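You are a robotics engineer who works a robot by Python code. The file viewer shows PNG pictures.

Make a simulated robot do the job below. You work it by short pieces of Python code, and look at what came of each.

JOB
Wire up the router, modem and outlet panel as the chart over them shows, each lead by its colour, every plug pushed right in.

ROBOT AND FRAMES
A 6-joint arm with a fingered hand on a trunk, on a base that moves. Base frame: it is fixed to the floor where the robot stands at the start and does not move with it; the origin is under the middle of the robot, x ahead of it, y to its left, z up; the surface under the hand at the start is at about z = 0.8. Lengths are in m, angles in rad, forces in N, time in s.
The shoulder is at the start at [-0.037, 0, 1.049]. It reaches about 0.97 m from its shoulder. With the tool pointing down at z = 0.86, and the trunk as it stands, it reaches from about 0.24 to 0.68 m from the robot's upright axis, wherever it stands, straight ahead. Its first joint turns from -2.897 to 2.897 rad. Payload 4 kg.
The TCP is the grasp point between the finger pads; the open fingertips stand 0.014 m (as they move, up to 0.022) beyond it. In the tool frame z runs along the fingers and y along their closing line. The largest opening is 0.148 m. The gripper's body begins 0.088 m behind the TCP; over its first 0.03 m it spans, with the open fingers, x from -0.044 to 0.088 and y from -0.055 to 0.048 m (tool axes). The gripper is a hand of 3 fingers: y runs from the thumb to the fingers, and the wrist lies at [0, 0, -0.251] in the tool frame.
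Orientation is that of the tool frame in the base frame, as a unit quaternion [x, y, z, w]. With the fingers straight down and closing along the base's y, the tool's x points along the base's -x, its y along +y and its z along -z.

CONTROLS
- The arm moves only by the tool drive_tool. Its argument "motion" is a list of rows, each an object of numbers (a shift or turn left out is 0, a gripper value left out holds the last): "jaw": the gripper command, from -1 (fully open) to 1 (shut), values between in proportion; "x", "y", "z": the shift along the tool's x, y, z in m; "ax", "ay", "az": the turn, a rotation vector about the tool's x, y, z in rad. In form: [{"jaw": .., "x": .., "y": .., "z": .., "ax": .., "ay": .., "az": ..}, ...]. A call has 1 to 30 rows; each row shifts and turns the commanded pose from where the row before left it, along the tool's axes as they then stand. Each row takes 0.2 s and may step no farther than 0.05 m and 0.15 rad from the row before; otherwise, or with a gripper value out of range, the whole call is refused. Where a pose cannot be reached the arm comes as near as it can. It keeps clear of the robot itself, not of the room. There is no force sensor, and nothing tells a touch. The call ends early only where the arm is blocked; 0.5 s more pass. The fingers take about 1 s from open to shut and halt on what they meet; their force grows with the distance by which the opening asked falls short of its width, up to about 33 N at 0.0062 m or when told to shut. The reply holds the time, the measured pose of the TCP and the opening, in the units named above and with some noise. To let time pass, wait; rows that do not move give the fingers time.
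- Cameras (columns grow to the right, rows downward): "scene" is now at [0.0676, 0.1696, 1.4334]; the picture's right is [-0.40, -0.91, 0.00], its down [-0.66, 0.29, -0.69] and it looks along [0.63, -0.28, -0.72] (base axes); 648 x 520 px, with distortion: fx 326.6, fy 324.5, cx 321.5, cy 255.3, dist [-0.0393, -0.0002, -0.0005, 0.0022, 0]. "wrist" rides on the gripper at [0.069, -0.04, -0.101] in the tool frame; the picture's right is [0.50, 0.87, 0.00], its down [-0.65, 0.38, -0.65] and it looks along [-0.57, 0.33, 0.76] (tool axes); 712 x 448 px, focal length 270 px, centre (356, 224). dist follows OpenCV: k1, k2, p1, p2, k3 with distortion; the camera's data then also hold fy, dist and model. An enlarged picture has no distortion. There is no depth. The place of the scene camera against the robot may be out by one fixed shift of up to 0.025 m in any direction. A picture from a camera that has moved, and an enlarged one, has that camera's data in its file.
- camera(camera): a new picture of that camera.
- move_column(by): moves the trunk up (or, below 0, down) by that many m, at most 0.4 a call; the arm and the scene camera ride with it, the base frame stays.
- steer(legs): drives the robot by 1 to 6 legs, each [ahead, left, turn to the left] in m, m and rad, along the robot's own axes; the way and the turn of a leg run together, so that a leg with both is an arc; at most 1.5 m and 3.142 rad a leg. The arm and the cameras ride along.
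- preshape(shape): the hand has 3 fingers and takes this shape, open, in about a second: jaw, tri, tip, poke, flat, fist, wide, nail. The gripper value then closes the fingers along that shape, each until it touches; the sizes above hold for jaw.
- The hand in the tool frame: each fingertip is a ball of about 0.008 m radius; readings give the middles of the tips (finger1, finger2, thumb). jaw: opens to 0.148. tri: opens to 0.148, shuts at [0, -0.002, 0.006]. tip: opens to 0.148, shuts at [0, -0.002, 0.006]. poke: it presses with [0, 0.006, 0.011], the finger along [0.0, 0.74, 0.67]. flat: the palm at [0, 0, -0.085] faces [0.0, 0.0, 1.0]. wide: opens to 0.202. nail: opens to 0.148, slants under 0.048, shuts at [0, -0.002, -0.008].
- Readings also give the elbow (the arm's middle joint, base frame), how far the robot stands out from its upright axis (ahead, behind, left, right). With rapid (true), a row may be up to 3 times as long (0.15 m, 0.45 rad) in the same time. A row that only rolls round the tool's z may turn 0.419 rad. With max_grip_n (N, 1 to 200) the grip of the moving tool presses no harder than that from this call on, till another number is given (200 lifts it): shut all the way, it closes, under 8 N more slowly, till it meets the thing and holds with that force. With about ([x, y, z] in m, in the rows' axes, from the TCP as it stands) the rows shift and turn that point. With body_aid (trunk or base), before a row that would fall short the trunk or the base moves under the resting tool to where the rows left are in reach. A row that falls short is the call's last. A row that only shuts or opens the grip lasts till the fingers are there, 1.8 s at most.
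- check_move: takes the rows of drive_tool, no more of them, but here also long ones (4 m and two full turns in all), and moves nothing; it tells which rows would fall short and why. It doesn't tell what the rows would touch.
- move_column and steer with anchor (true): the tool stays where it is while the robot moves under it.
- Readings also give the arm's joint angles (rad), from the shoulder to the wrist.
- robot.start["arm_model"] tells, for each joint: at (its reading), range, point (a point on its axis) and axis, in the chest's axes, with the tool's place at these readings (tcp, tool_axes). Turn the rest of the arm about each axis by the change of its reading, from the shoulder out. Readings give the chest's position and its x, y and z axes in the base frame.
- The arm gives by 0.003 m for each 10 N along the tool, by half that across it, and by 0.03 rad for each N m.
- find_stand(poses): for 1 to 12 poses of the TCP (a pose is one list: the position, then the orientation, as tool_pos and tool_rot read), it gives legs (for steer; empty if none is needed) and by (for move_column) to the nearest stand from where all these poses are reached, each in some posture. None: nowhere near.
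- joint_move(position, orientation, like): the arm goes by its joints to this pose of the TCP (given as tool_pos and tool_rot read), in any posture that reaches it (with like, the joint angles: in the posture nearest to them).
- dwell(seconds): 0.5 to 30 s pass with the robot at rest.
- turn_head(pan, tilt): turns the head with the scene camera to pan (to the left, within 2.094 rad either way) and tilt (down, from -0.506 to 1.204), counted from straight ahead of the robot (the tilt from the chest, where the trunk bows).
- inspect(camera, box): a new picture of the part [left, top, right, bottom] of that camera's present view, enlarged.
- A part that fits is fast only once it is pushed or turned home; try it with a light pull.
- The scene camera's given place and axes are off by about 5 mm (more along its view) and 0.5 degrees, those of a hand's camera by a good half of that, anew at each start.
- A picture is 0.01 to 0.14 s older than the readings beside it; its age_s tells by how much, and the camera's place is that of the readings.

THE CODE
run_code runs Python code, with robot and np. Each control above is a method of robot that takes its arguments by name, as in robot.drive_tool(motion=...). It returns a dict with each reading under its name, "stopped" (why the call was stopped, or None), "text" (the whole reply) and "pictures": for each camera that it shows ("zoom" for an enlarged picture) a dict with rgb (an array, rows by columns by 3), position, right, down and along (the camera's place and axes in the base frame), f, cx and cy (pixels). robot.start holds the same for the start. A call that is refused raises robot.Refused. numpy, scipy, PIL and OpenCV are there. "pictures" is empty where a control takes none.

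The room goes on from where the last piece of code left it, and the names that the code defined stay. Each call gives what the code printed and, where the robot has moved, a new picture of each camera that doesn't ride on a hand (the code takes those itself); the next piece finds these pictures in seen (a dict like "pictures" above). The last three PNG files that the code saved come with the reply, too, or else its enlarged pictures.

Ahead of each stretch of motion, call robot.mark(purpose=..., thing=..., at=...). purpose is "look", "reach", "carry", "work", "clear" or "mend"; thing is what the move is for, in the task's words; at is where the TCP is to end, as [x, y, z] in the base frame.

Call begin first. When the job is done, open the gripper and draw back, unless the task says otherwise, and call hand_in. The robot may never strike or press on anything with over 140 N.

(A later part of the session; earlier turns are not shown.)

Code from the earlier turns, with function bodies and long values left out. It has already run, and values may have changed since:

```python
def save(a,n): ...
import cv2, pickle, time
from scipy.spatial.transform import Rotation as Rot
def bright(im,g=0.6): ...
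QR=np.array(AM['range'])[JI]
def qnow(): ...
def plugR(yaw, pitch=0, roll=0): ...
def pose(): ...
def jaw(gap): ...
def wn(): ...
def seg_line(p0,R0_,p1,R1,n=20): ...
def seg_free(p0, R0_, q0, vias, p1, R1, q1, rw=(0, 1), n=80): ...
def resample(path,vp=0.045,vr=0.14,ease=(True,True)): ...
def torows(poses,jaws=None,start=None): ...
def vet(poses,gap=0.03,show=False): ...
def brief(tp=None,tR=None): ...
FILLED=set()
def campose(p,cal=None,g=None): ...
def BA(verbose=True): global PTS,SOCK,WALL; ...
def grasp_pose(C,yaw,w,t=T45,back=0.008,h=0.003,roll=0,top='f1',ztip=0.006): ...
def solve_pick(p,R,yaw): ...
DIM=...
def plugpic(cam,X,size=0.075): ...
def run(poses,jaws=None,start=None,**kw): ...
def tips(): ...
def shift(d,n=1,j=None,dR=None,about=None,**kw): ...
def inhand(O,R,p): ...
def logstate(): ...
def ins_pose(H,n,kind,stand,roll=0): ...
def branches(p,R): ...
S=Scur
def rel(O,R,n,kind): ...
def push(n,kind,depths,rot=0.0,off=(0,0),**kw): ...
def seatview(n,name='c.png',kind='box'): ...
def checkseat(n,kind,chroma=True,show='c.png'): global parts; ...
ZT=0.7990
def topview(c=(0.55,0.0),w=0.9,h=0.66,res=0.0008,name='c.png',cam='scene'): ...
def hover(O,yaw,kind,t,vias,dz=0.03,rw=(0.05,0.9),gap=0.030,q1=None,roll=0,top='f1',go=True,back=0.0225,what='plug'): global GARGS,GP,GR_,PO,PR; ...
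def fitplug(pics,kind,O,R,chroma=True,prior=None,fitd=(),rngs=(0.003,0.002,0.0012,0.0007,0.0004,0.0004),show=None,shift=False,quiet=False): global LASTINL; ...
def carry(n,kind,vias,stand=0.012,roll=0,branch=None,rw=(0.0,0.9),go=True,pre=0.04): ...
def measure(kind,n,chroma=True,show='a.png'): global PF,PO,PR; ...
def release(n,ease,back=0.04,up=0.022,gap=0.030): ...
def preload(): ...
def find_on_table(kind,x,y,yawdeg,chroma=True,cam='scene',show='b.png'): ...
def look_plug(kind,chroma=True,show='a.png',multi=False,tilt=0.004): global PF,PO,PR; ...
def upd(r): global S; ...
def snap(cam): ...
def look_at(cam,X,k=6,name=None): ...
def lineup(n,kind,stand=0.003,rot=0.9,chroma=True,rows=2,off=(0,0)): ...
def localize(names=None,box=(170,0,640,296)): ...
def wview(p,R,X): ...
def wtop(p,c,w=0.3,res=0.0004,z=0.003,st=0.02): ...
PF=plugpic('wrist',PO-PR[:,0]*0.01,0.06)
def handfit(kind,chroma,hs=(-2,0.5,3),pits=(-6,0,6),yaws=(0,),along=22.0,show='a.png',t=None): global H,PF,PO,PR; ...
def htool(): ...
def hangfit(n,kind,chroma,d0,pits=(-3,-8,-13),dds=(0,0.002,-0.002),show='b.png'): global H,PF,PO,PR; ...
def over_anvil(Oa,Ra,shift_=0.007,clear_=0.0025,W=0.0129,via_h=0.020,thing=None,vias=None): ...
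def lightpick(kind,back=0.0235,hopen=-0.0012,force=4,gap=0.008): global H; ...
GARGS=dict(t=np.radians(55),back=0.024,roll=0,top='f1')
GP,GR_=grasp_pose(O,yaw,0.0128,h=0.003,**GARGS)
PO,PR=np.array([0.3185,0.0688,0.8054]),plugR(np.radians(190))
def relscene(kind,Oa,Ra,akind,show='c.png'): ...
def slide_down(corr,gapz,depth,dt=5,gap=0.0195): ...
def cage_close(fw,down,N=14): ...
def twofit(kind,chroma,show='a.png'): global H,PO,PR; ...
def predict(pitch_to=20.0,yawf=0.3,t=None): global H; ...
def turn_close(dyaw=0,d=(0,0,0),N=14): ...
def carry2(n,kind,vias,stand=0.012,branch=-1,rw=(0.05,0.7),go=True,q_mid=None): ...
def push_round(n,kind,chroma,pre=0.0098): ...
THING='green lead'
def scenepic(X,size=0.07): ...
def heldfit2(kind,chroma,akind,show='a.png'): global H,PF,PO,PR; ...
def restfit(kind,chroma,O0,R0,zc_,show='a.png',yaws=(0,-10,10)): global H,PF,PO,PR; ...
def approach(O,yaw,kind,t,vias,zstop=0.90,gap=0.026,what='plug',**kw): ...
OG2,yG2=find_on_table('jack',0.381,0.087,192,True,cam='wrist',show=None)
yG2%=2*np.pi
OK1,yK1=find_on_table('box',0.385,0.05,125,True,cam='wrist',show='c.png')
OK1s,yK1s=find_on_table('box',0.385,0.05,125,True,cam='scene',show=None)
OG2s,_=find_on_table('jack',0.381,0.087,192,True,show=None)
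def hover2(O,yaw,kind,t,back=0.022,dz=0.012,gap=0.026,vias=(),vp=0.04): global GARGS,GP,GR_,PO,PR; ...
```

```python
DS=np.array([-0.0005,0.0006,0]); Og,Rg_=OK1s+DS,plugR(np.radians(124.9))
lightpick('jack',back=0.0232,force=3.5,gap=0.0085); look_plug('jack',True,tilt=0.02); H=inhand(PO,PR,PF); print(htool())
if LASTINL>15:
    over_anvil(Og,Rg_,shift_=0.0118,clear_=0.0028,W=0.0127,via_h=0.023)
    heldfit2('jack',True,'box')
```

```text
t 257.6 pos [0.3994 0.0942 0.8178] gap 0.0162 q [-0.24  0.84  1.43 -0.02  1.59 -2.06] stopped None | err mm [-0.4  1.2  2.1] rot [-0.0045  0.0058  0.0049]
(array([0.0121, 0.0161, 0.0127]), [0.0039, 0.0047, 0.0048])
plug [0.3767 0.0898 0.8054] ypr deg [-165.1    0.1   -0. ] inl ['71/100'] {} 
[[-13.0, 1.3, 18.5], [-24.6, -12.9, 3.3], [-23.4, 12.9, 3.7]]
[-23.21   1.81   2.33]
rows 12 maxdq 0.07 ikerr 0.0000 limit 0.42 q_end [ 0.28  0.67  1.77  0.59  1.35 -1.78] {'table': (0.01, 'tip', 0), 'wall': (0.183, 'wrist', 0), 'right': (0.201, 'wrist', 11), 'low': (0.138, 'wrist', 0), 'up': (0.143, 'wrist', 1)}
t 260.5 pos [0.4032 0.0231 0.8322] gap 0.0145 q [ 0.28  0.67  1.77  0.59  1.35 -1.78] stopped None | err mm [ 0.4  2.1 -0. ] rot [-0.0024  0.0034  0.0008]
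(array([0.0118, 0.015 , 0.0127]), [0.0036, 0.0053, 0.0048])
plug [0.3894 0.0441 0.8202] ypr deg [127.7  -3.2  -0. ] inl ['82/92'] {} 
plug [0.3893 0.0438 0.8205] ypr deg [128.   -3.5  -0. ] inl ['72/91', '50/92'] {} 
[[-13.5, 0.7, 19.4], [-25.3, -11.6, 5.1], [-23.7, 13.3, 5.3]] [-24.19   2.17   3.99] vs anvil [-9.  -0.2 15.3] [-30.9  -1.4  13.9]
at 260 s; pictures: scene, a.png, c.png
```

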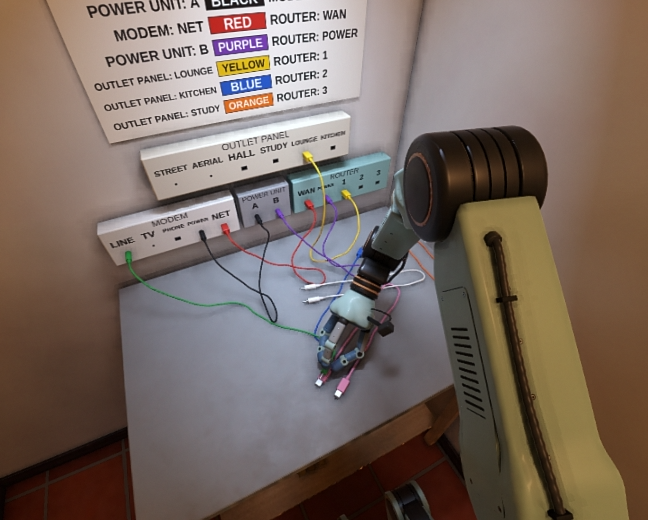

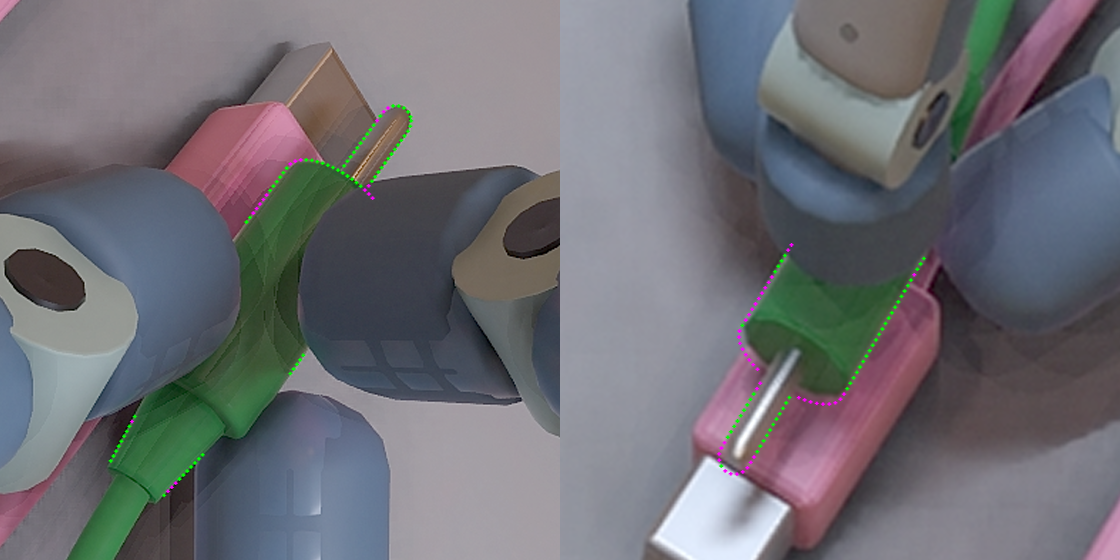

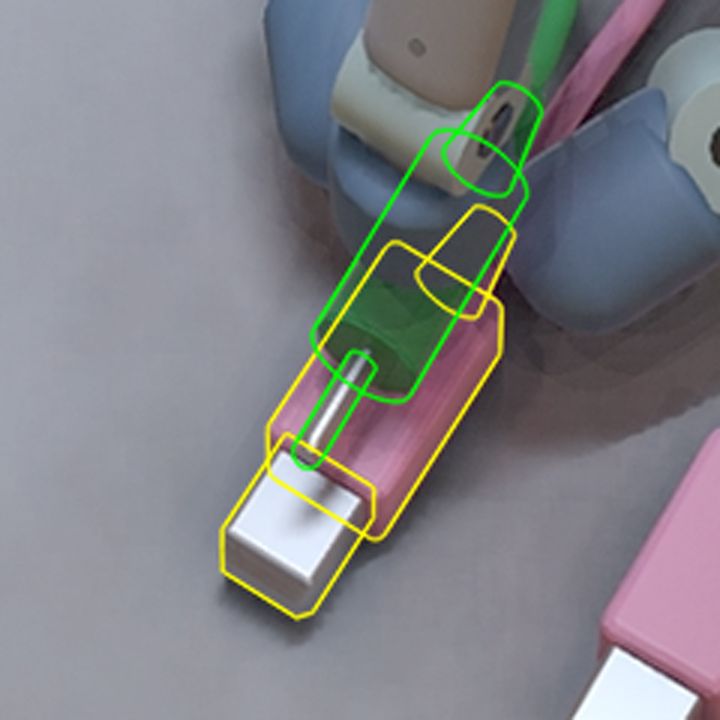

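```python
d0=slide_down((-0.0022,0.0006),0.002,0.0097,dt=1,gap=0.0185)
restfit('jack',True,PO+d0-[0,0,0.0025],plugR(np.radians(128)),Og[2]+0.0127); relscene('jack',Og-DS,Rg_,'box'); print(np.round((PO-Og)@Rg_*1000,1))
```

```text
t 261.5 pos [0.4036 0.0188 0.8234] gap 0.0173 q [ 0.28  0.71  1.74  0.59  1.36 -1.79] stopped None | err mm [-0.4 -2.   2.9] rot [ 0.0041  0.0002 -0.0012]
(array([0.0161, 0.0175, 0.015 ]), [0.0052, 0.0059, 0.0056]) [-0.0002  0.0013 -0.002 ]
plug [0.3879 0.0431 0.8181] ypr deg [131.6   0.5   0. ] inl ['122/141'] {} 
[[-14.2, 1.3, 14.5], [-29.8, -12.6, -4.5], [-26.2, 16.3, -4.7]]
px per mm 8.742735076418978
[-8.8  1.4 12.9]
at 262 s; pictures: scene, a.png, c.png
```

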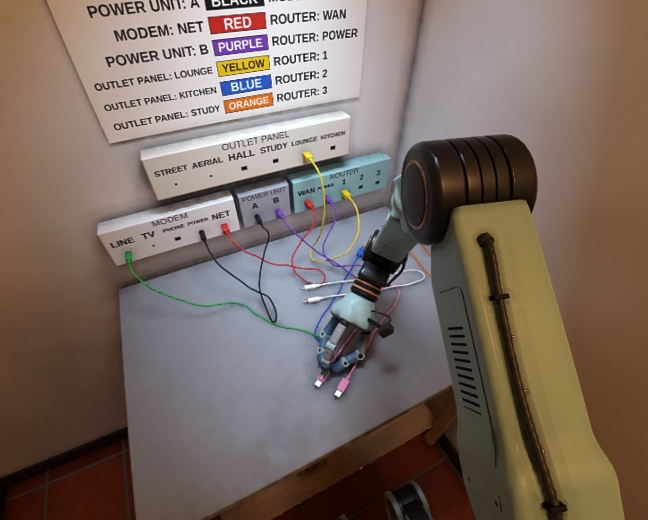

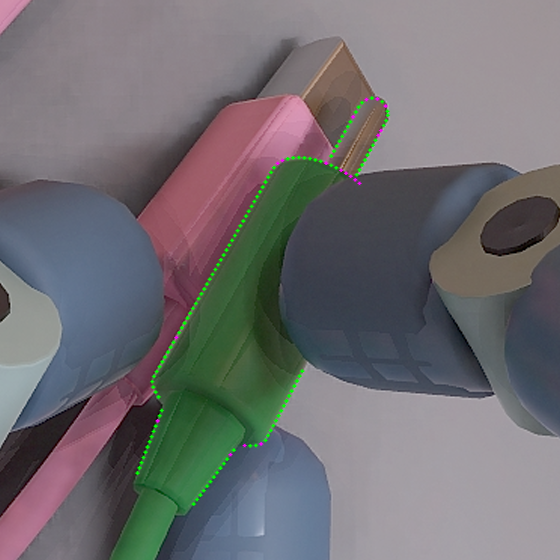

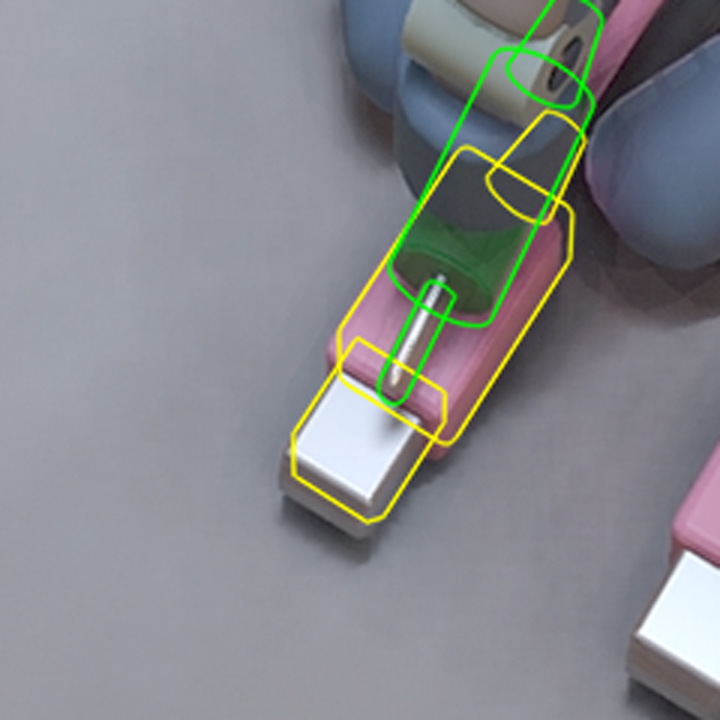

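```python
def roll_close(dt,dyaw,N=14,dz=0):
    p,R=pose(); Pt=p+R@np.array(S['fingertips'][0])-[0,0,0.004]; left=PR[:,1]*[1,1,0]
    dR=Rot.from_rotvec([0,0,np.radians(dyaw)]).as_matrix()@Rot.from_rotvec(-left*np.radians(dt)).as_matrix()
    poses=seg_line(p,R,Pt+dR@(p-Pt)-[0,0,dz],dR@R,2)[1:]; vet(poses,0.018)
    upd(robot.drive_tool(motion=torows(poses)+[{'jaw':jaw(0.004)},{}],max_grip_n=N)); GARGS['t']+=np.radians(dt); brief(); print(tips(),preload())
roll_close(8,5)
handfit('jack',True,hs=(-5.5,),pits=(-6,2,10),yaws=(-4,4),along=24); print(htool())
z=plugpic('scene',Og,0.08); save(bright(z['rgb']),'c.png')
```

```text
rows 2 maxdq 0.09 ikerr 0.0000 limit 0.48 q_end [ 0.27  0.82  1.61  0.56  1.53 -1.8 ] {'table': (0.004, 'tip', 1), 'wall': (0.247, 'wrist', 1), 'right': (0.193, 'wrist', 1), 'low': (0.202, 'wrist', 1), 'up': (0.218, 'wrist', 1)}
t 263.5 pos [0.4034 0.0229 0.8203] gap 0.0101 q [ 0.27  0.82  1.62  0.56  1.52 -1.8 ] stopped None
(array([0.0176, 0.0127, 0.0093]), [0.006, 0.0046, 0.0045]) [ 0.0001 -0.0014 -0.0013]
plug [0.3859 0.0452 0.8191] ypr deg [132.    4.5   1.5] inl ['79/97'] {} 
tips in plug [[-15.2, 1.8, 13.2], [-27.1, -9.4, -7.6], [-25.3, 10.0, -5.9]] in-hand ypr [ 3.7  4.9 -0. ]
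[-25.6    1.75  -9.06]
at 263 s; pictures: scene, a.png, c.png
```

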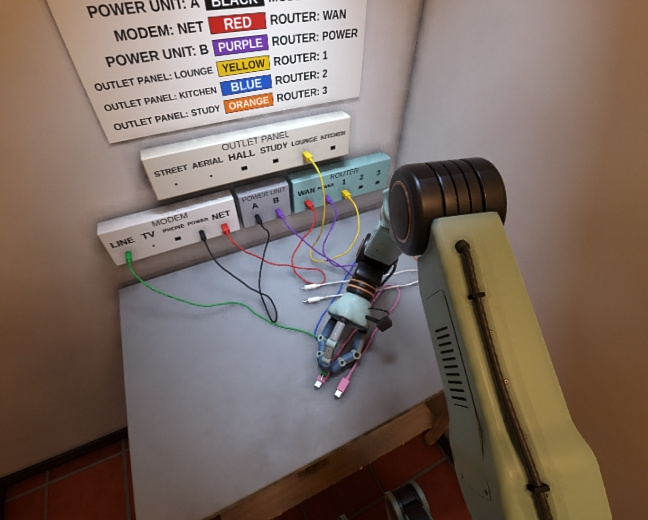

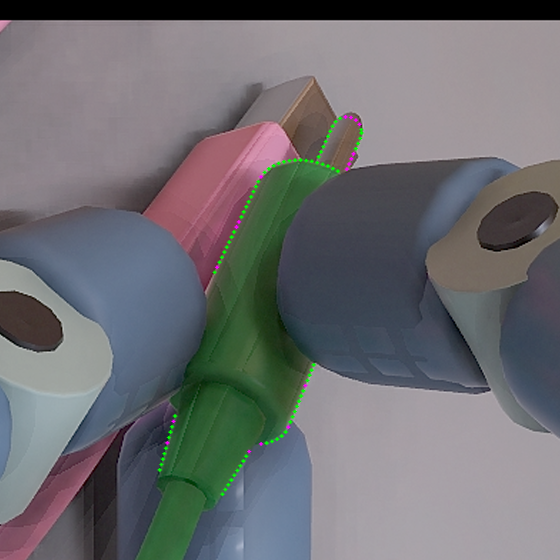

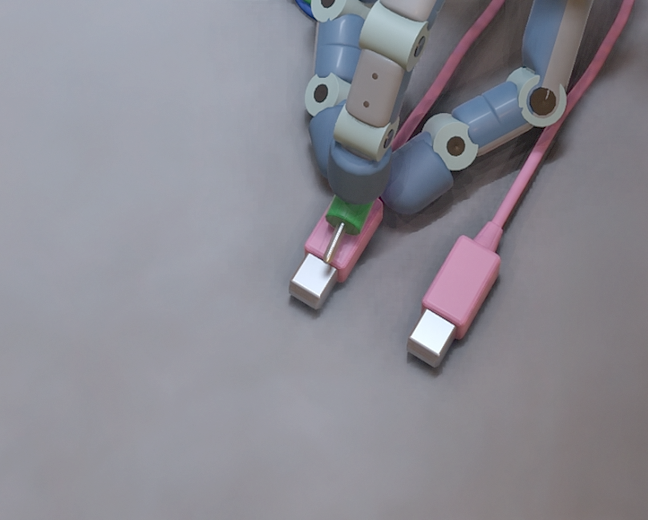

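```python
predict(); p,R=pose()
ip,iR=ins_pose(H,'STREET','jack',0.008); print([np.round(b,2) for b in branches(ip,iR)])
poses=carry('STREET','jack',[p+[0.004,0,0.04],np.array([0.50,0.05,0.99]),np.array([0.63,0.12,1.06])],stand=0.008,branch=-1,rw=(0.08,0.88),pre=0.035)
localize(); handfit('jack',True,hs=(-6.5,),pits=(10,17,24),yaws=(0,),along=24.5); print(htool()); rel(PO,PR,'STREET','jack')
save(bright(snap('wrist')['rgb']),'b.png')
```

```text
t_eff 64.9 -> 77.0
[array([-0.42,  0.44,  1.75, -2.5 ,  0.67, -2.6 ]), array([-0.42,  0.44,  1.75,  0.64, -0.67,  0.54])]
rows 24 maxdq 0.13 ikerr 0.0000 limit 0.48 q_end [-0.42  0.44  1.75  0.64 -0.67  0.54] {'table': (0.019, 'tip', 0), 'wall': (0.079, 'tip', 23), 'right': (0.197, 'wrist', 0), 'low': (0.067, 'tip', 23), 'up': (0.034, 'tip', 23)}
t 268.9 pos [0.7386 0.2107 1.0611] gap 0.0094 q [-0.42  0.44  1.75  0.64 -0.67  0.54] stopped None | err mm [ 1.5 -0.8 -1.7] rot [-0.0002 -0.0012  0.0001]
reading-cam base [ 0.4 -2.4  0.5] tool [-0.7  2.3  0.2] rot [3.9 3.6 1.9]
(array([0.0164, 0.0106, 0.0084]), [0.0058, 0.0049, 0.0054])
loc ['PHONE', 'STREET', 'AERIAL'] 23 [-0.07 -1.96  1.28 -0.04  0.91 -0.47] rms mm 0.07
plug [0.7656 0.2111 1.0629] ypr deg [2.4 3.2 0.1] inl ['53/71'] {} 
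tips in plug [[-18.9, 1.4, 12.6], [-23.4, -8.3, -8.5], [-22.7, 8.4, -7.6]] in-hand ypr [ 0.2 20.3  0.1]
[-22.6    1.04 -10.46]
tip vs STREET (in,left,up) mm [-8.64 -0.75 -2.4 ] ypr [-1.   3.2  0.1]
at 270 s; pictures: scene, a.png, b.png
```

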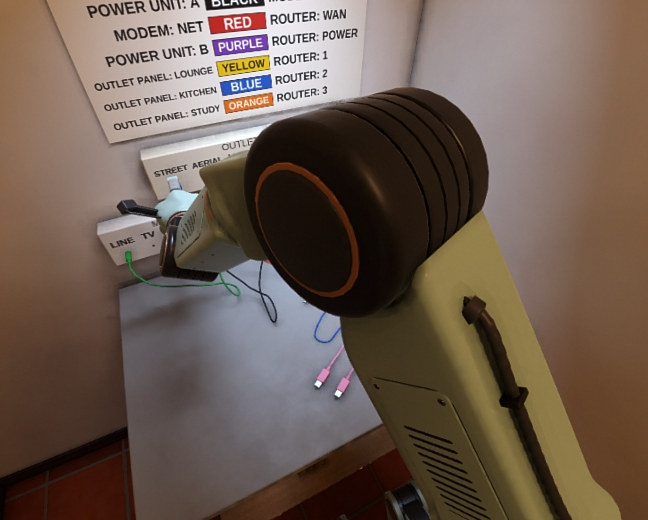

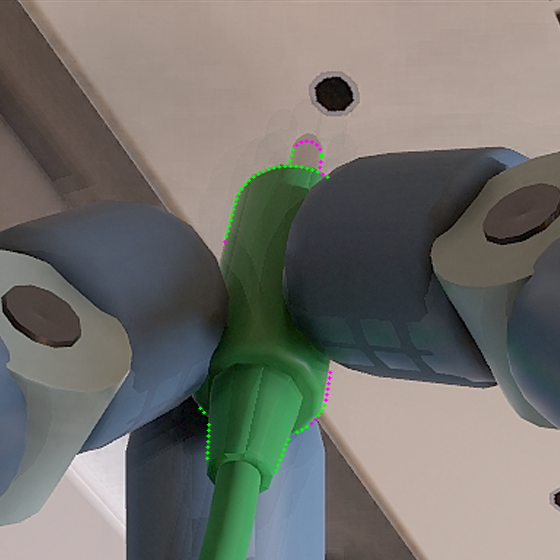

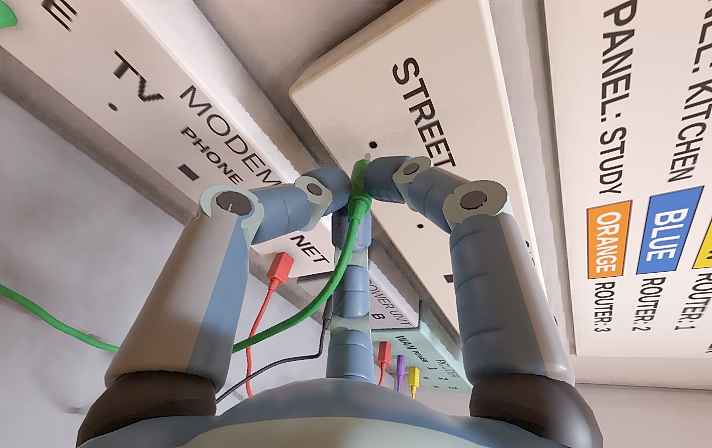

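```python
handfit('jack',True,hs=(-8,),pits=(17,21),yaws=(1,4),along=24); rel(PO,PR,'STREET','jack')
e=lineup('STREET','jack',stand=0.0015,rot=1.0,chroma=True,rows=2); print(htool())
```

```text
plug [0.7654 0.2112 1.063 ] ypr deg [ 2.1  3.4 -1.2] inl ['51/69'] {} 
tips in plug [[-18.7, 0.9, 12.5], [-23.2, -8.3, -8.9], [-22.5, 8.4, -7.6]] in-hand ypr [-0.1 20.5 -1.3]
tip vs STREET (in,left,up) mm [-8.83 -0.74 -2.38] ypr [-1.3  3.4 -1.2]
t 270.3 pos [0.7459 0.2123 1.0605] gap 0.0091 q [-0.4   0.47  1.74  0.52 -0.73  0.64] stopped None | err mm [ 0.4  1.  -1.3] rot [0.0085 0.004  0.0012]
(array([0.0164, 0.0106, 0.0084]), [0.0058, 0.0049, 0.0054])
loc ['PHONE', 'AERIAL'] 20 [ 0.23 -0.53  0.74 -0.67  0.24 -0.46] rms mm 0.08
plug [0.7723 0.2125 1.0644] ypr deg [ 3.5  0.3 -0.7] inl ['43/69'] {} 
tip vs STREET (in,left,up) mm [-1.8   0.49 -0.23] ypr [ 0.2  0.3 -0.7]
[[-18.7, 1.0, 12.4], [-23.1, -8.2, -8.9], [-22.4, 8.4, -7.6]]
[-22.27   1.11 -10.65]
at 271 s; pictures: scene, a.png, c.png
```

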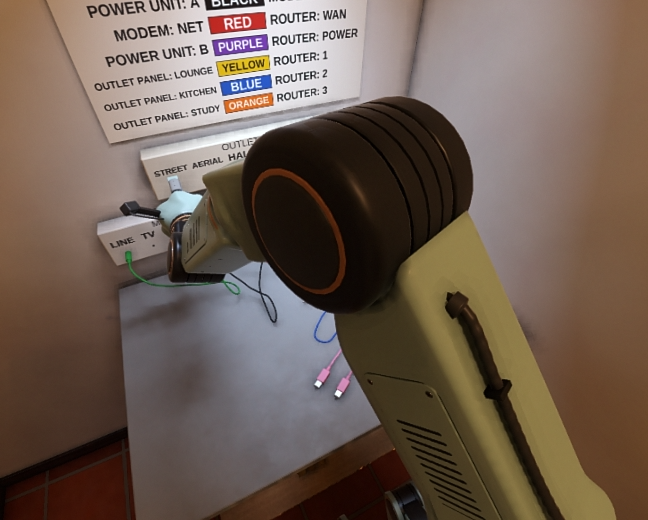

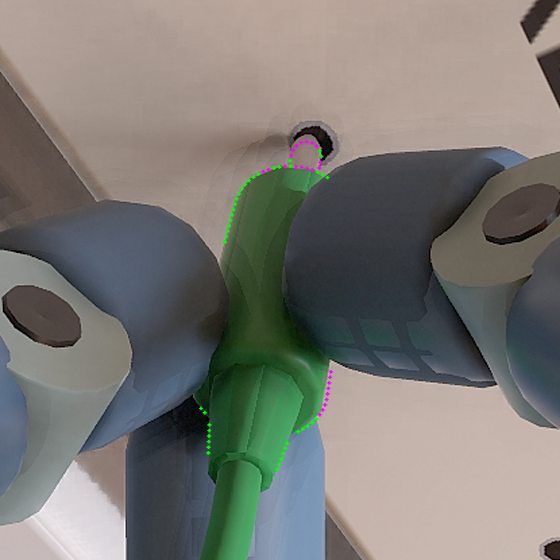

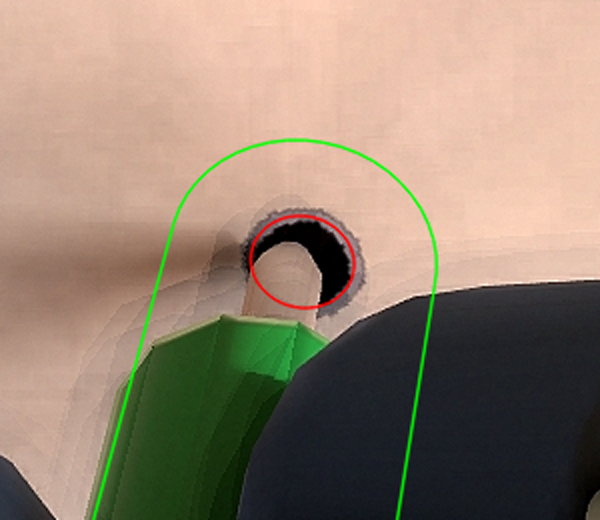

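```python
def jack_in(n,chroma,off=(0,0),pre=0.0085):
    push(n,'jack',[-0.001,0.0015,0.0045],rot=0.3,off=off); pl=preload(); e=measure('jack',n,chroma); a=seatview(n,None,'jack'); print(pl)
    if e[0]<0.0025 or np.abs(e[1:]).max()>0.0013: print('NOT ENTERED'); save(a,'c.png'); return
    d=0.014-e[0]+pre-max(pl[0],0)
    upd(robot.drive_tool(motion=shift(wn()*d,3))); print(tips(),preload()); localize(); hangfit(n,'jack',chroma,0.0008,pits=(0,2.5,-2.5),dds=(0,0.002)); save(np.hstack([a,seatview(n,None,'jack')]),'c.png')
jack_in('STREET',True,off=(-0.0003,0.0002))
```

```text
t 272.0 pos [0.7496 0.2102 1.0619] gap 0.0092 q [-0.39  0.48  1.73  0.52 -0.72  0.64] stopped None | err mm [-2.  -1.1 -0.1] rot [-0.0039 -0.0058  0.0019]
loc ['PHONE', 'AERIAL'] 17 [ 0.28 -1.61  0.15  1.02  0.15  0.28] rms mm 0.13
plug [0.7765 0.2116 1.065 ] ypr deg [ 4.3  2.1 -0.9] inl ['38/58'] {} 
tip vs STREET (in,left,up) mm [ 2.29 -0.49 -0.11] ypr [ 0.9  2.1 -0.9]
[ 0.0007 -0.      0.0009]
NOT ENTERED
at 272 s; pictures: scene, a.png, c.png
```

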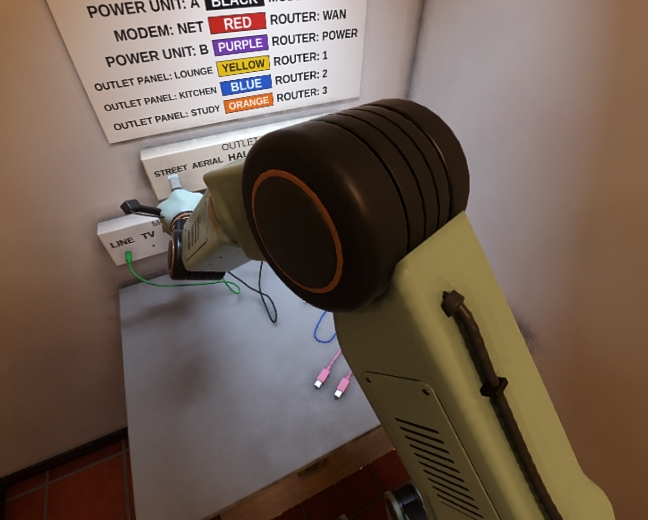

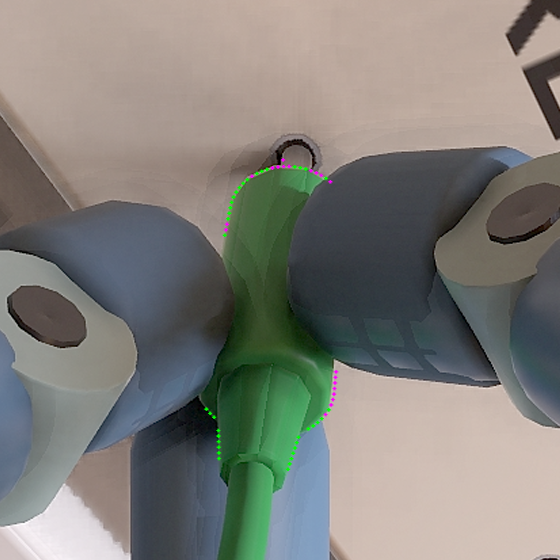

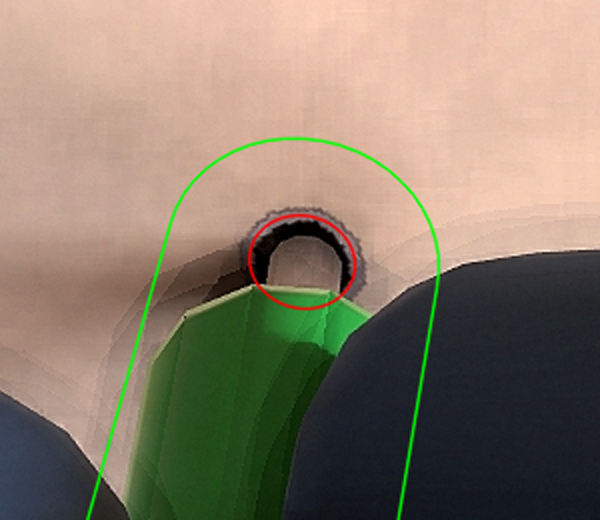

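```python
Rw=plugR(WALL[4]); d=0.014-0.0023+0.008
upd(robot.drive_tool(motion=shift(Rw@[d,0.0007,-0.001],4))); print(tips(),preload()); localize(); hangfit('STREET','jack',True,0.0008,pits=(0,2.5,-2.5),dds=(0,0.002)); seatview('STREET',kind='jack');
```

```text
(array([0.0149, 0.009 , 0.0084]), [0.0056, 0.0042, 0.0054]) [ 0.0068 -0.0017  0.0007]
loc ['PHONE', 'AERIAL'] 11 [ 0.17 -1.5  -0.25  0.59 -0.21 -0.12] rms mm 0.08
plug [0.7898 0.2131 1.0646] ypr deg [ 5.6 -1.3 -0.1] inl ['34/38'] {} 
face mm [1.73 0.04 0.  ]
[[-18.6, 3.2, 12.6], [-24.0, -4.5, -6.9], [-22.1, 10.2, -6.0]]
tip vs STREET (in,left,up) mm [15.72  0.58  0.32] ypr [ 2.2 -1.3 -0.1]
at 273 s; pictures: scene, b.png, c.png
```

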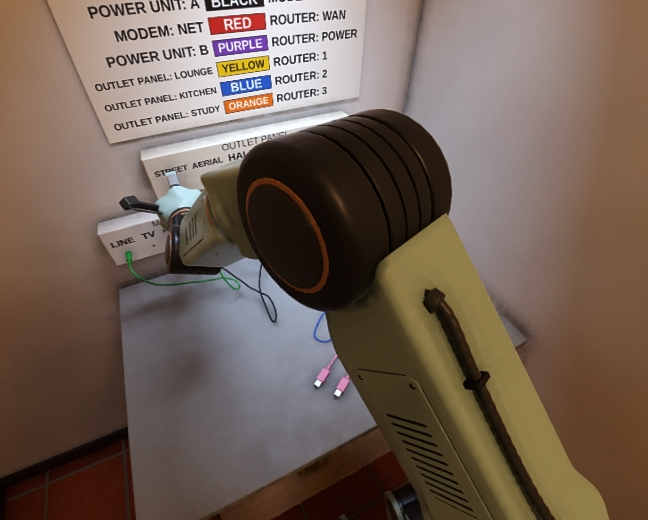

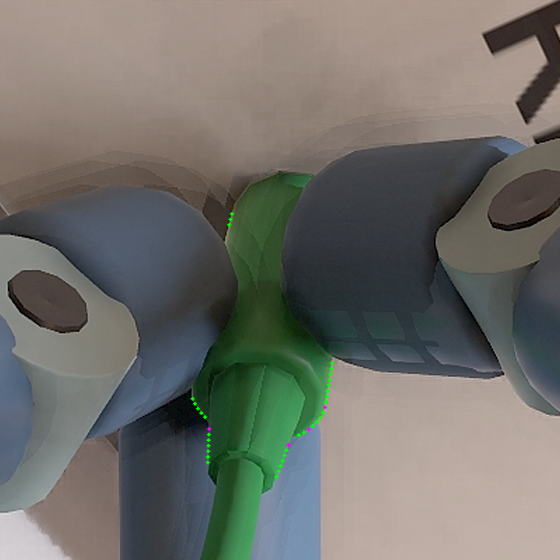

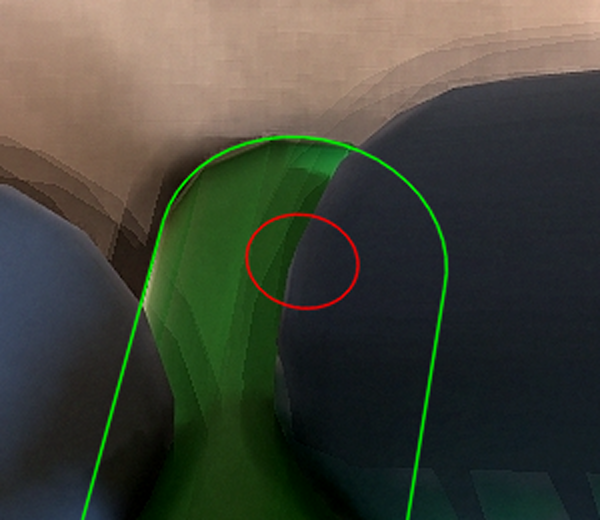

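```python
release('STREET',0.0088,gap=0.026); checkseat('STREET','jack',True)
import inspect as _i
print(pose(), FILLED)
```

```text
t 275.6 pos [0.7226 0.2093 1.0853] gap 0.0258 q [-0.42  0.39  1.82  0.55 -0.74  0.61] stopped None
(array([0.0213, 0.021 , 0.0217]), [0.0064, 0.0047, 0.006])
loc ['AERIAL'] 23 [-0.1  -1.43  1.22 -0.52  0.55  0.09] rms mm 0.06
plug [0.7891 0.2129 1.0646] ypr deg [4.  0.1 0. ] inl ['57/59'] {} 
SEAT STREET front face (in,left,up) mm [ 0.94 -0.15  0.07]
(array([0.7226, 0.2093, 1.0853]), array([[ 0.1074,  0.1335,  0.9852],
       [ 0.4999, -0.8638,  0.0626],
       [ 0.8594,  0.4858, -0.1595]])) {'NET', 'R1', 'LINE', 'WAN', 'RPOW', 'B', 'STREET', 'LOUNGE', 'MPOW', 'A'}
at 276 s; pictures: scene, c.png
```

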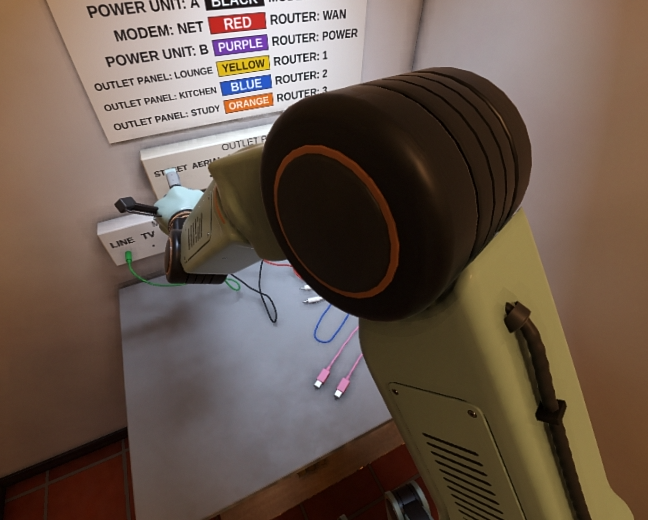

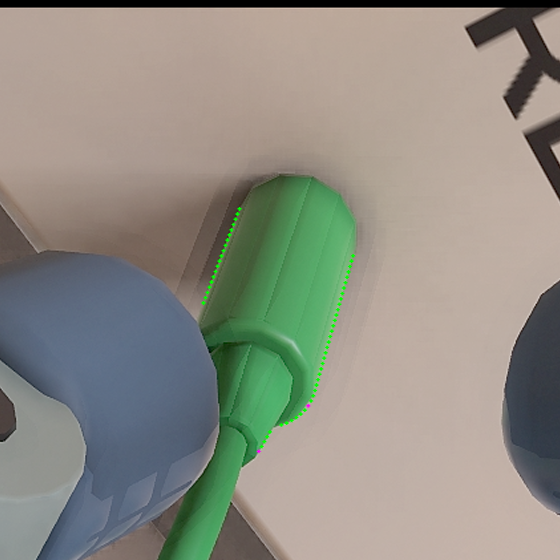

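```python
THING='blue lead'
OB2=np.array([0.66,-0.235,ZT+0.0063]); yB2=np.radians(-47)
ps=hover(OB2,yB2,'box',52,[[0.64,0.17,1.08],[0.57,0.0,1.02],[0.61,-0.18,0.915]],dz=0.012,gap=0.029,go=False,back=0.0235)
for p,R in ps: print(np.round(p,3),np.round(R[:,2],2))
topview((0.55,0.05),0.8,0.6)
```

```text
rows 16 maxdq 0.28 ikerr 0.0000 limit -0.65 q_end [ 0.15  0.65  1.82 -2.05  0.57  3.65] {'table': (0.012, 'tip', 15), 'wall': (0.108, 'tip', 0), 'right': (0.16, 'tip', 15), 'low': (0.101, 'tip', 0), 'up': (0.063, 'tip', 0)}
[0.707 0.206 1.085] [ 0.98  0.07 -0.18]
[0.678 0.195 1.084] [ 0.97  0.09 -0.21]
[0.641 0.171 1.08 ] [ 0.95  0.16 -0.28]
[0.615 0.137 1.072] [ 0.91  0.2  -0.36]
[0.595 0.1   1.059] [ 0.87  0.19 -0.45]
[0.58  0.06  1.045] [ 0.83  0.16 -0.54]
[0.572 0.022 1.029] [ 0.78  0.09 -0.62]
[ 0.57  -0.014  1.014] [ 0.72  0.   -0.69]
[ 0.574 -0.05   0.997] [ 0.67 -0.1  -0.74]
[ 0.58  -0.087  0.978] [ 0.62 -0.22 -0.76]
[ 0.59  -0.124  0.956] [ 0.57 -0.34 -0.74]
[ 0.601 -0.16   0.932] [ 0.55 -0.45 -0.7 ]
[ 0.617 -0.191  0.905] [ 0.55 -0.53 -0.65]
[ 0.642 -0.216  0.877] [ 0.57 -0.58 -0.59]
[ 0.645 -0.218  0.847] [ 0.55 -0.58 -0.61]
[ 0.645 -0.218  0.831] [ 0.54 -0.58 -0.62]
at 276 s; pictures: c.png
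```

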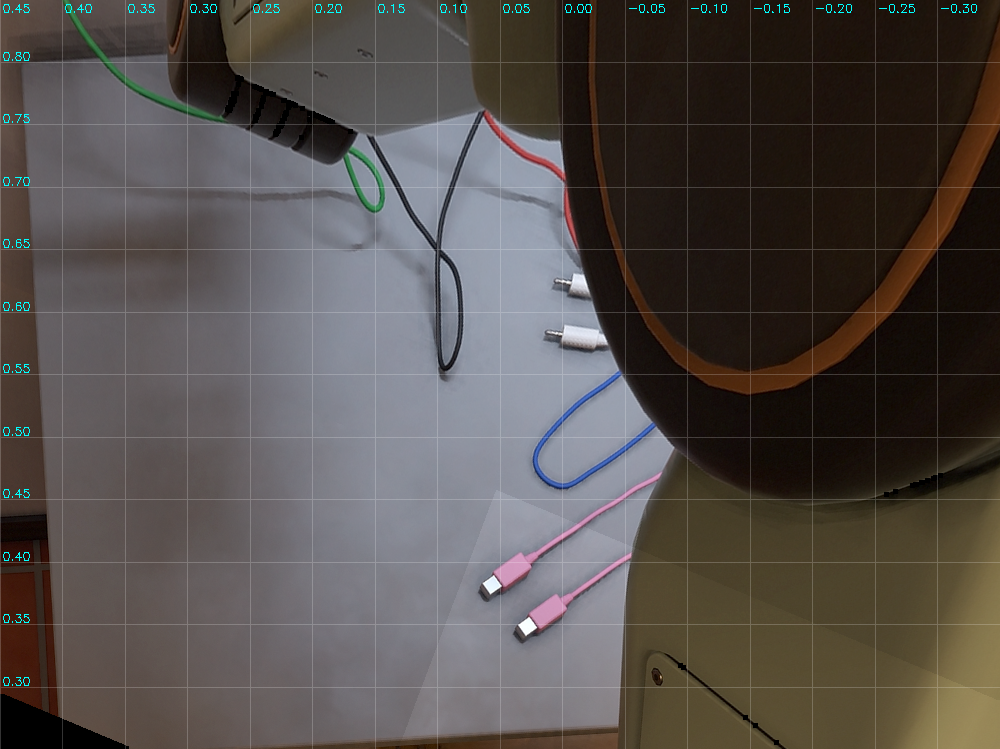

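```python
print(np.round(branches(GP+[0,0,0.012],GR_),2)); print(QR)
qB=[q for q in branches(GP+[0,0,0.012],GR_) if q[4]<0][0]
ps=hover(OB2,yB2,'box',52,[[0.64,0.17,1.08],[0.57,0.0,1.02],[0.61,-0.18,0.915]],dz=0.012,gap=0.029,go=False,back=0.0235,q1=qB)
for p,R in ps: print(np.round(p,3),np.round(R[:,2],2))
# what would the anvil / set-down pose need?
for (x,y,yw) in ((0.48,0.27,85),(0.48,0.27,60),(0.46,0.25,30),(0.46,0.28,0),(0.42,0.28,-20)):
    p_,R_=grasp_pose(np.array([x,y,ZT+0.0063]),np.radians(yw),0.0156,t=np.radians(52),back=0.0235)
    print(x,y,yw,np.round(branches(p_,R_),2).tolist())
```

```text
[[ 0.15  0.65  1.82  1.09 -0.57  0.51]
 [ 0.15  0.65  1.82 -2.05  0.57 -2.63]]
[[-2.8623  2.8623]
 [-1.4661  2.0595]
 [ 0.0349  2.5656]
 [-2.8623  2.8623]
 [-2.0071  2.0071]
 [-3.002   3.002 ]]
rows 16 maxdq 0.12 ikerr 0.0000 limit 0.23 q_end [ 0.15  0.65  1.82  1.09 -0.57  0.51] {'table': (0.012, 'tip', 15), 'wall': (0.107, 'tip', 0), 'right': (0.16, 'tip', 14), 'low': (0.101, 'tip', 0), 'up': (0.062, 'tip', 0)}
[0.708 0.206 1.085] [ 0.98  0.07 -0.17]
[0.679 0.195 1.084] [ 0.98  0.07 -0.21]
[0.643 0.173 1.08 ] [ 0.97  0.04 -0.26]
[0.616 0.139 1.072] [ 0.95 -0.   -0.3 ]
[0.596 0.103 1.06 ] [ 0.94 -0.06 -0.35]
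[0.582 0.064 1.046] [ 0.91 -0.13 -0.39]
[0.572 0.025 1.031] [ 0.88 -0.21 -0.43]
[ 0.57  -0.015  1.013] [ 0.84 -0.29 -0.47]
[ 0.574 -0.054  0.995] [ 0.79 -0.36 -0.5 ]
[ 0.581 -0.092  0.975] [ 0.74 -0.43 -0.53]
[ 0.591 -0.128  0.954] [ 0.68 -0.48 -0.55]
[ 0.602 -0.162  0.93 ] [ 0.63 -0.53 -0.57]
[ 0.619 -0.193  0.904] [ 0.59 -0.56 -0.58]
[ 0.642 -0.216  0.876] [ 0.57 -0.58 -0.59]
[ 0.645 -0.218  0.846] [ 0.55 -0.58 -0.61]
[ 0.645 -0.218  0.831] [ 0.54 -0.58 -0.62]
0.48 0.27 85 [[-0.11, 0.61, 2.01, -1.66, -0.87, 1.5], [-0.11, 0.61, 2.01, 1.48, 0.87, -1.65]]
0.48 0.27 60 [[-0.22, 0.53, 2.29, -0.92, -0.78, 1.17], [-0.22, 0.53, 2.29, 2.22, 0.78, -1.97]]
0.46 0.25 30 [[-0.49, 0.5, 2.51, 0.03, -0.94, 0.94]]
0.46 0.28 0 [[-0.88, 0.59, 2.3, -2.13, 0.94, -2.34], [-0.88, 0.59, 2.3, 1.01, -0.94, 0.8]]
0.42 0.28 -20 [[-1.05, 0.65, 2.14, 1.55, -1.04, 0.72], [-1.05, 0.65, 2.14, -1.59, 1.04, -2.42]]
at 276 s; pictures: none, as the robot has not moved
```

```python
_solve_pick0=globals().get('_solve_pick0',solve_pick)
BR=-1
def solve_pick(p,R,yaw):
    if BR<0:
        B_=[q for q in branches(p,R) if q[4]<0]
        if B_: return B_[0],0.0
    return _solve_pick0(p,R,yaw)
approach(OB2,yB2,'box',52,[[0.64,0.17,1.08],[0.57,0.0,1.02],[0.61,-0.18,0.915]],zstop=0.90,gap=0.029,what='upper plug, to lay it clear of the white lead',back=0.0235)
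pw=snap('wrist'); save(bright(pw['rgb']),'a.png'); save(wtop(pw,(0.62,-0.2),0.32,0.0004),'b.png'); topview((0.55,-0.05),0.8,0.6)
```

```text
rows 16 maxdq 0.12 ikerr 0.0000 limit 0.23 q_end [ 0.15  0.65  1.82  1.09 -0.57  0.51] {'table': (0.012, 'tip', 15), 'wall': (0.107, 'tip', 0), 'right': (0.16, 'tip', 14), 'low': (0.101, 'tip', 0), 'up': (0.062, 'tip', 0)}
t 278.7 pos [ 0.6149 -0.1961  0.903 ] gap 0.029 q [ 0.12  0.44  2.    1.06 -0.58  0.51] stopped None | err mm [-3.7 -3.4 -0.6] rot [-0.0035  0.007  -0.0024]
reading-cam base [-0.5 -1.4  0.5] tool [0.  1.6 0.2] rot [ 1.2 -0.6  0.6]
at 279 s; pictures: scene, a.png, b.png, c.png
```

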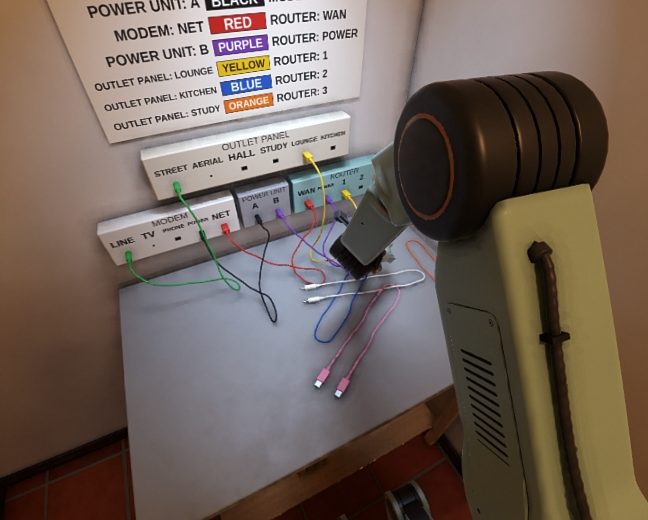

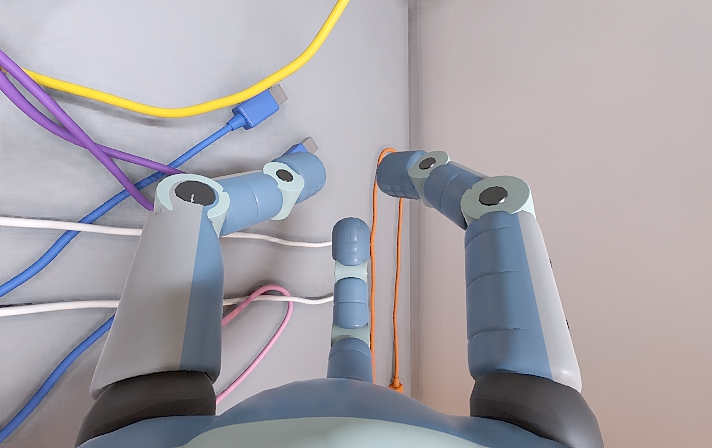

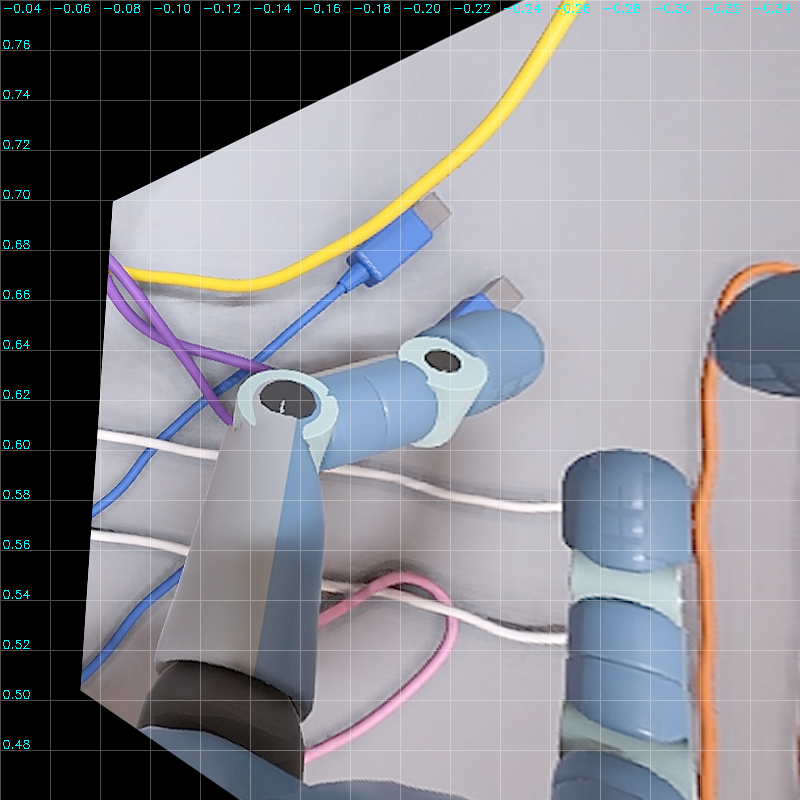

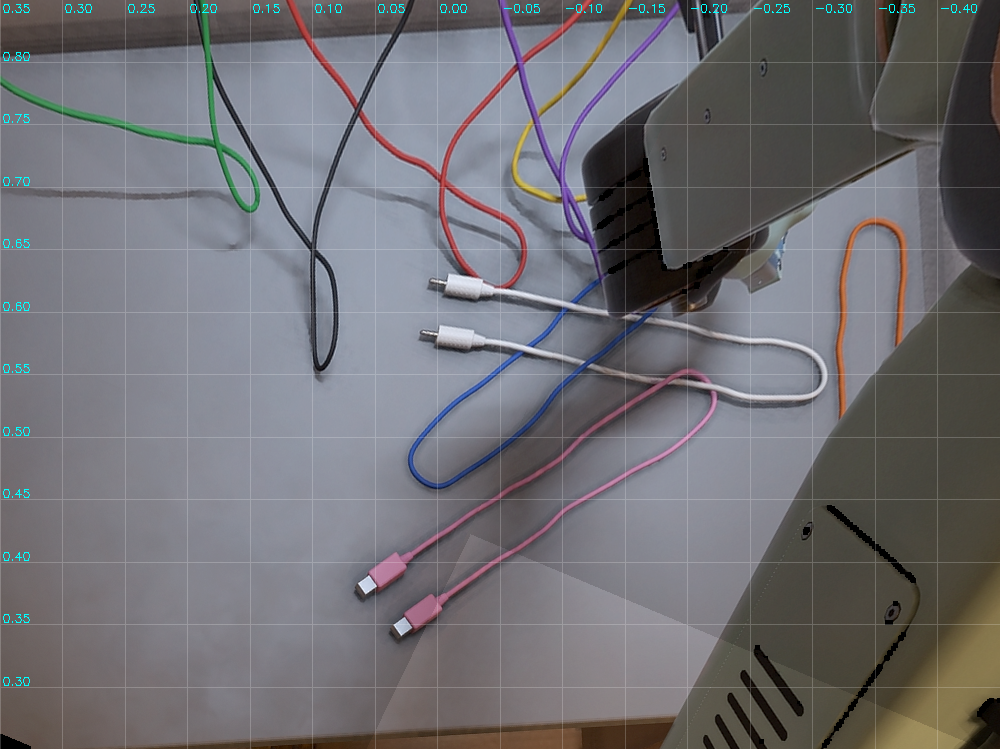

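```python
z1=look_at('wrist',np.array([0.545,-0.2,ZT+0.003]),5); z2=look_at('scene',np.array([0.56,-0.14,ZT+0.003]),6)
save(bright(z1['rgb'],0.9),'a.png'); save(cv2.resize(bright(z2['rgb'],0.8),None,fx=1.5,fy=1.5,interpolation=cv2.INTER_CUBIC),'b.png')
z3=look_at('wrist',np.array([0.62,-0.14,ZT+0.003]),3); save(z3['rgb'],'c.png'); print(campose(pw)[0])
```

```text
[ 0.6171 -0.1079  0.9941]
at 279 s; pictures: a.png, b.png, c.png
```

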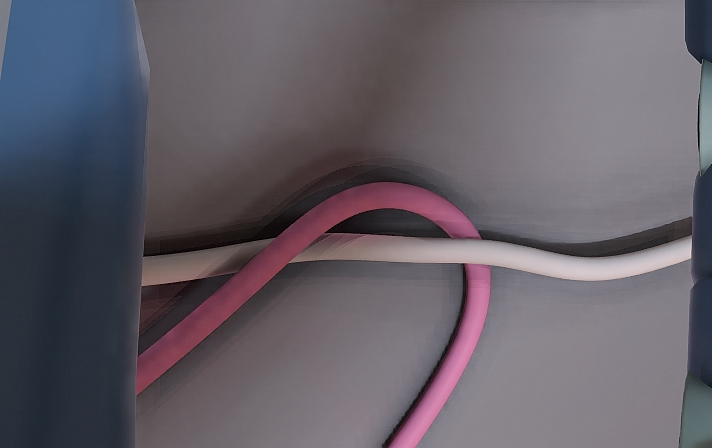

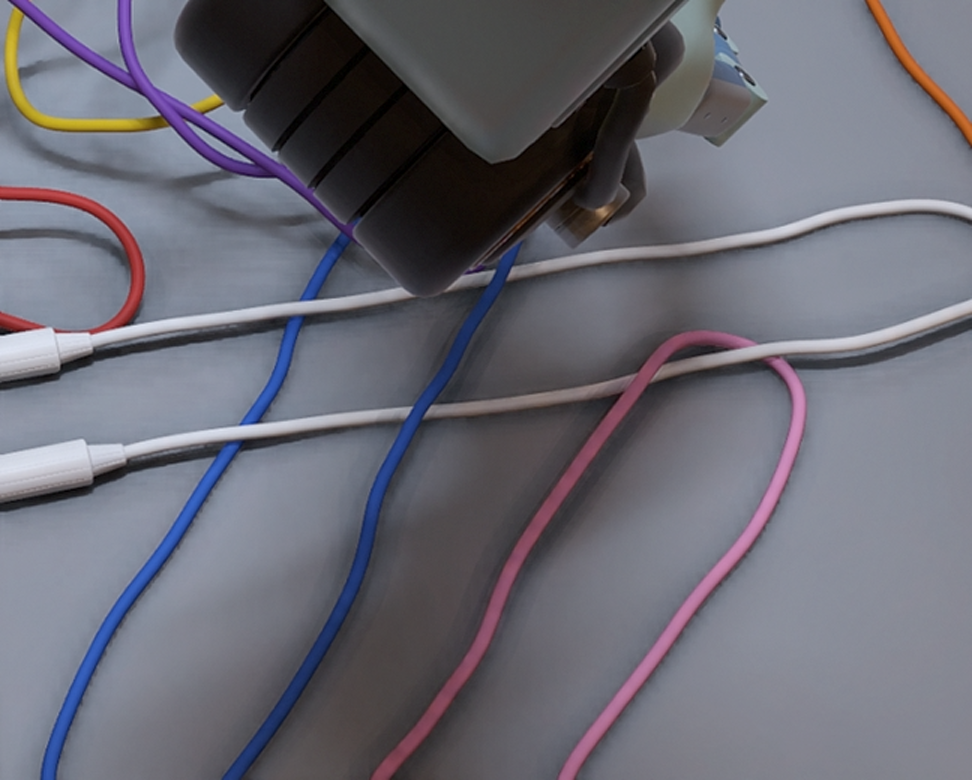

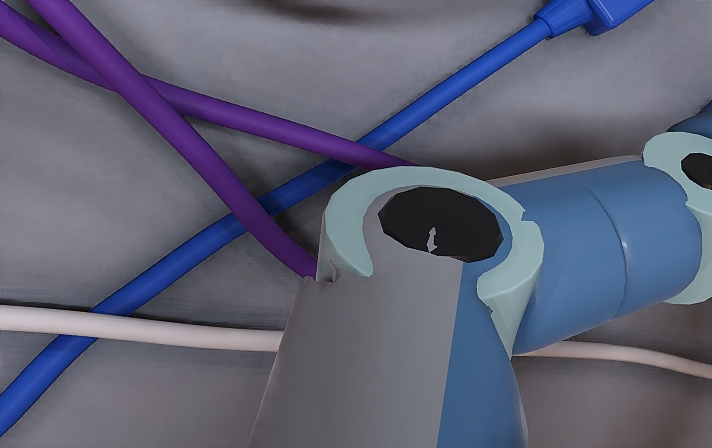

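```python
hover2(np.array([0.658,-0.235,ZT+0.0063]),yB2,'box',52,back=0.0235,dz=0.012,gap=0.029)
look_plug('box',True,multi=True); pw=snap('wrist'); save(bright(pw['rgb']),'b.png'); save(wtop(pw,(0.63,-0.2),0.16,0.0002,st=0.01),'c.png'); print(PO,np.degrees(np.arctan2(PR[1,0],PR[0,0])))
```

```text
rows 3 maxdq 0.07 ikerr 0.0000 limit 0.63 q_end [ 0.15  0.65  1.83  1.08 -0.57  0.52] {'table': (0.012, 'tip', 2), 'wall': (0.167, 'cam', 2), 'right': (0.161, 'tip', 2), 'low': (0.122, 'cam', 2), 'up': (0.146, 'cam', 1)}
t 279.8 pos [ 0.6442 -0.216   0.8298] gap 0.029 q [ 0.15  0.65  1.83  1.08 -0.57  0.52] stopped None | err mm [ 1.6  2.5 -1.4] rot [0.0027 0.0014 0.0048]
plug [ 0.6555 -0.2317  0.8055] ypr deg [-47.2   0.    0. ] inl ['136/182'] {} 
[[-1.1, 2.3, 39.2], [-23.5, -15.7, 12.4], [-22.0, 23.3, 13.9]]
[ 0.6555 -0.2317  0.8055] -47.21221008424162
at 280 s; pictures: scene, a.png, b.png, c.png
```

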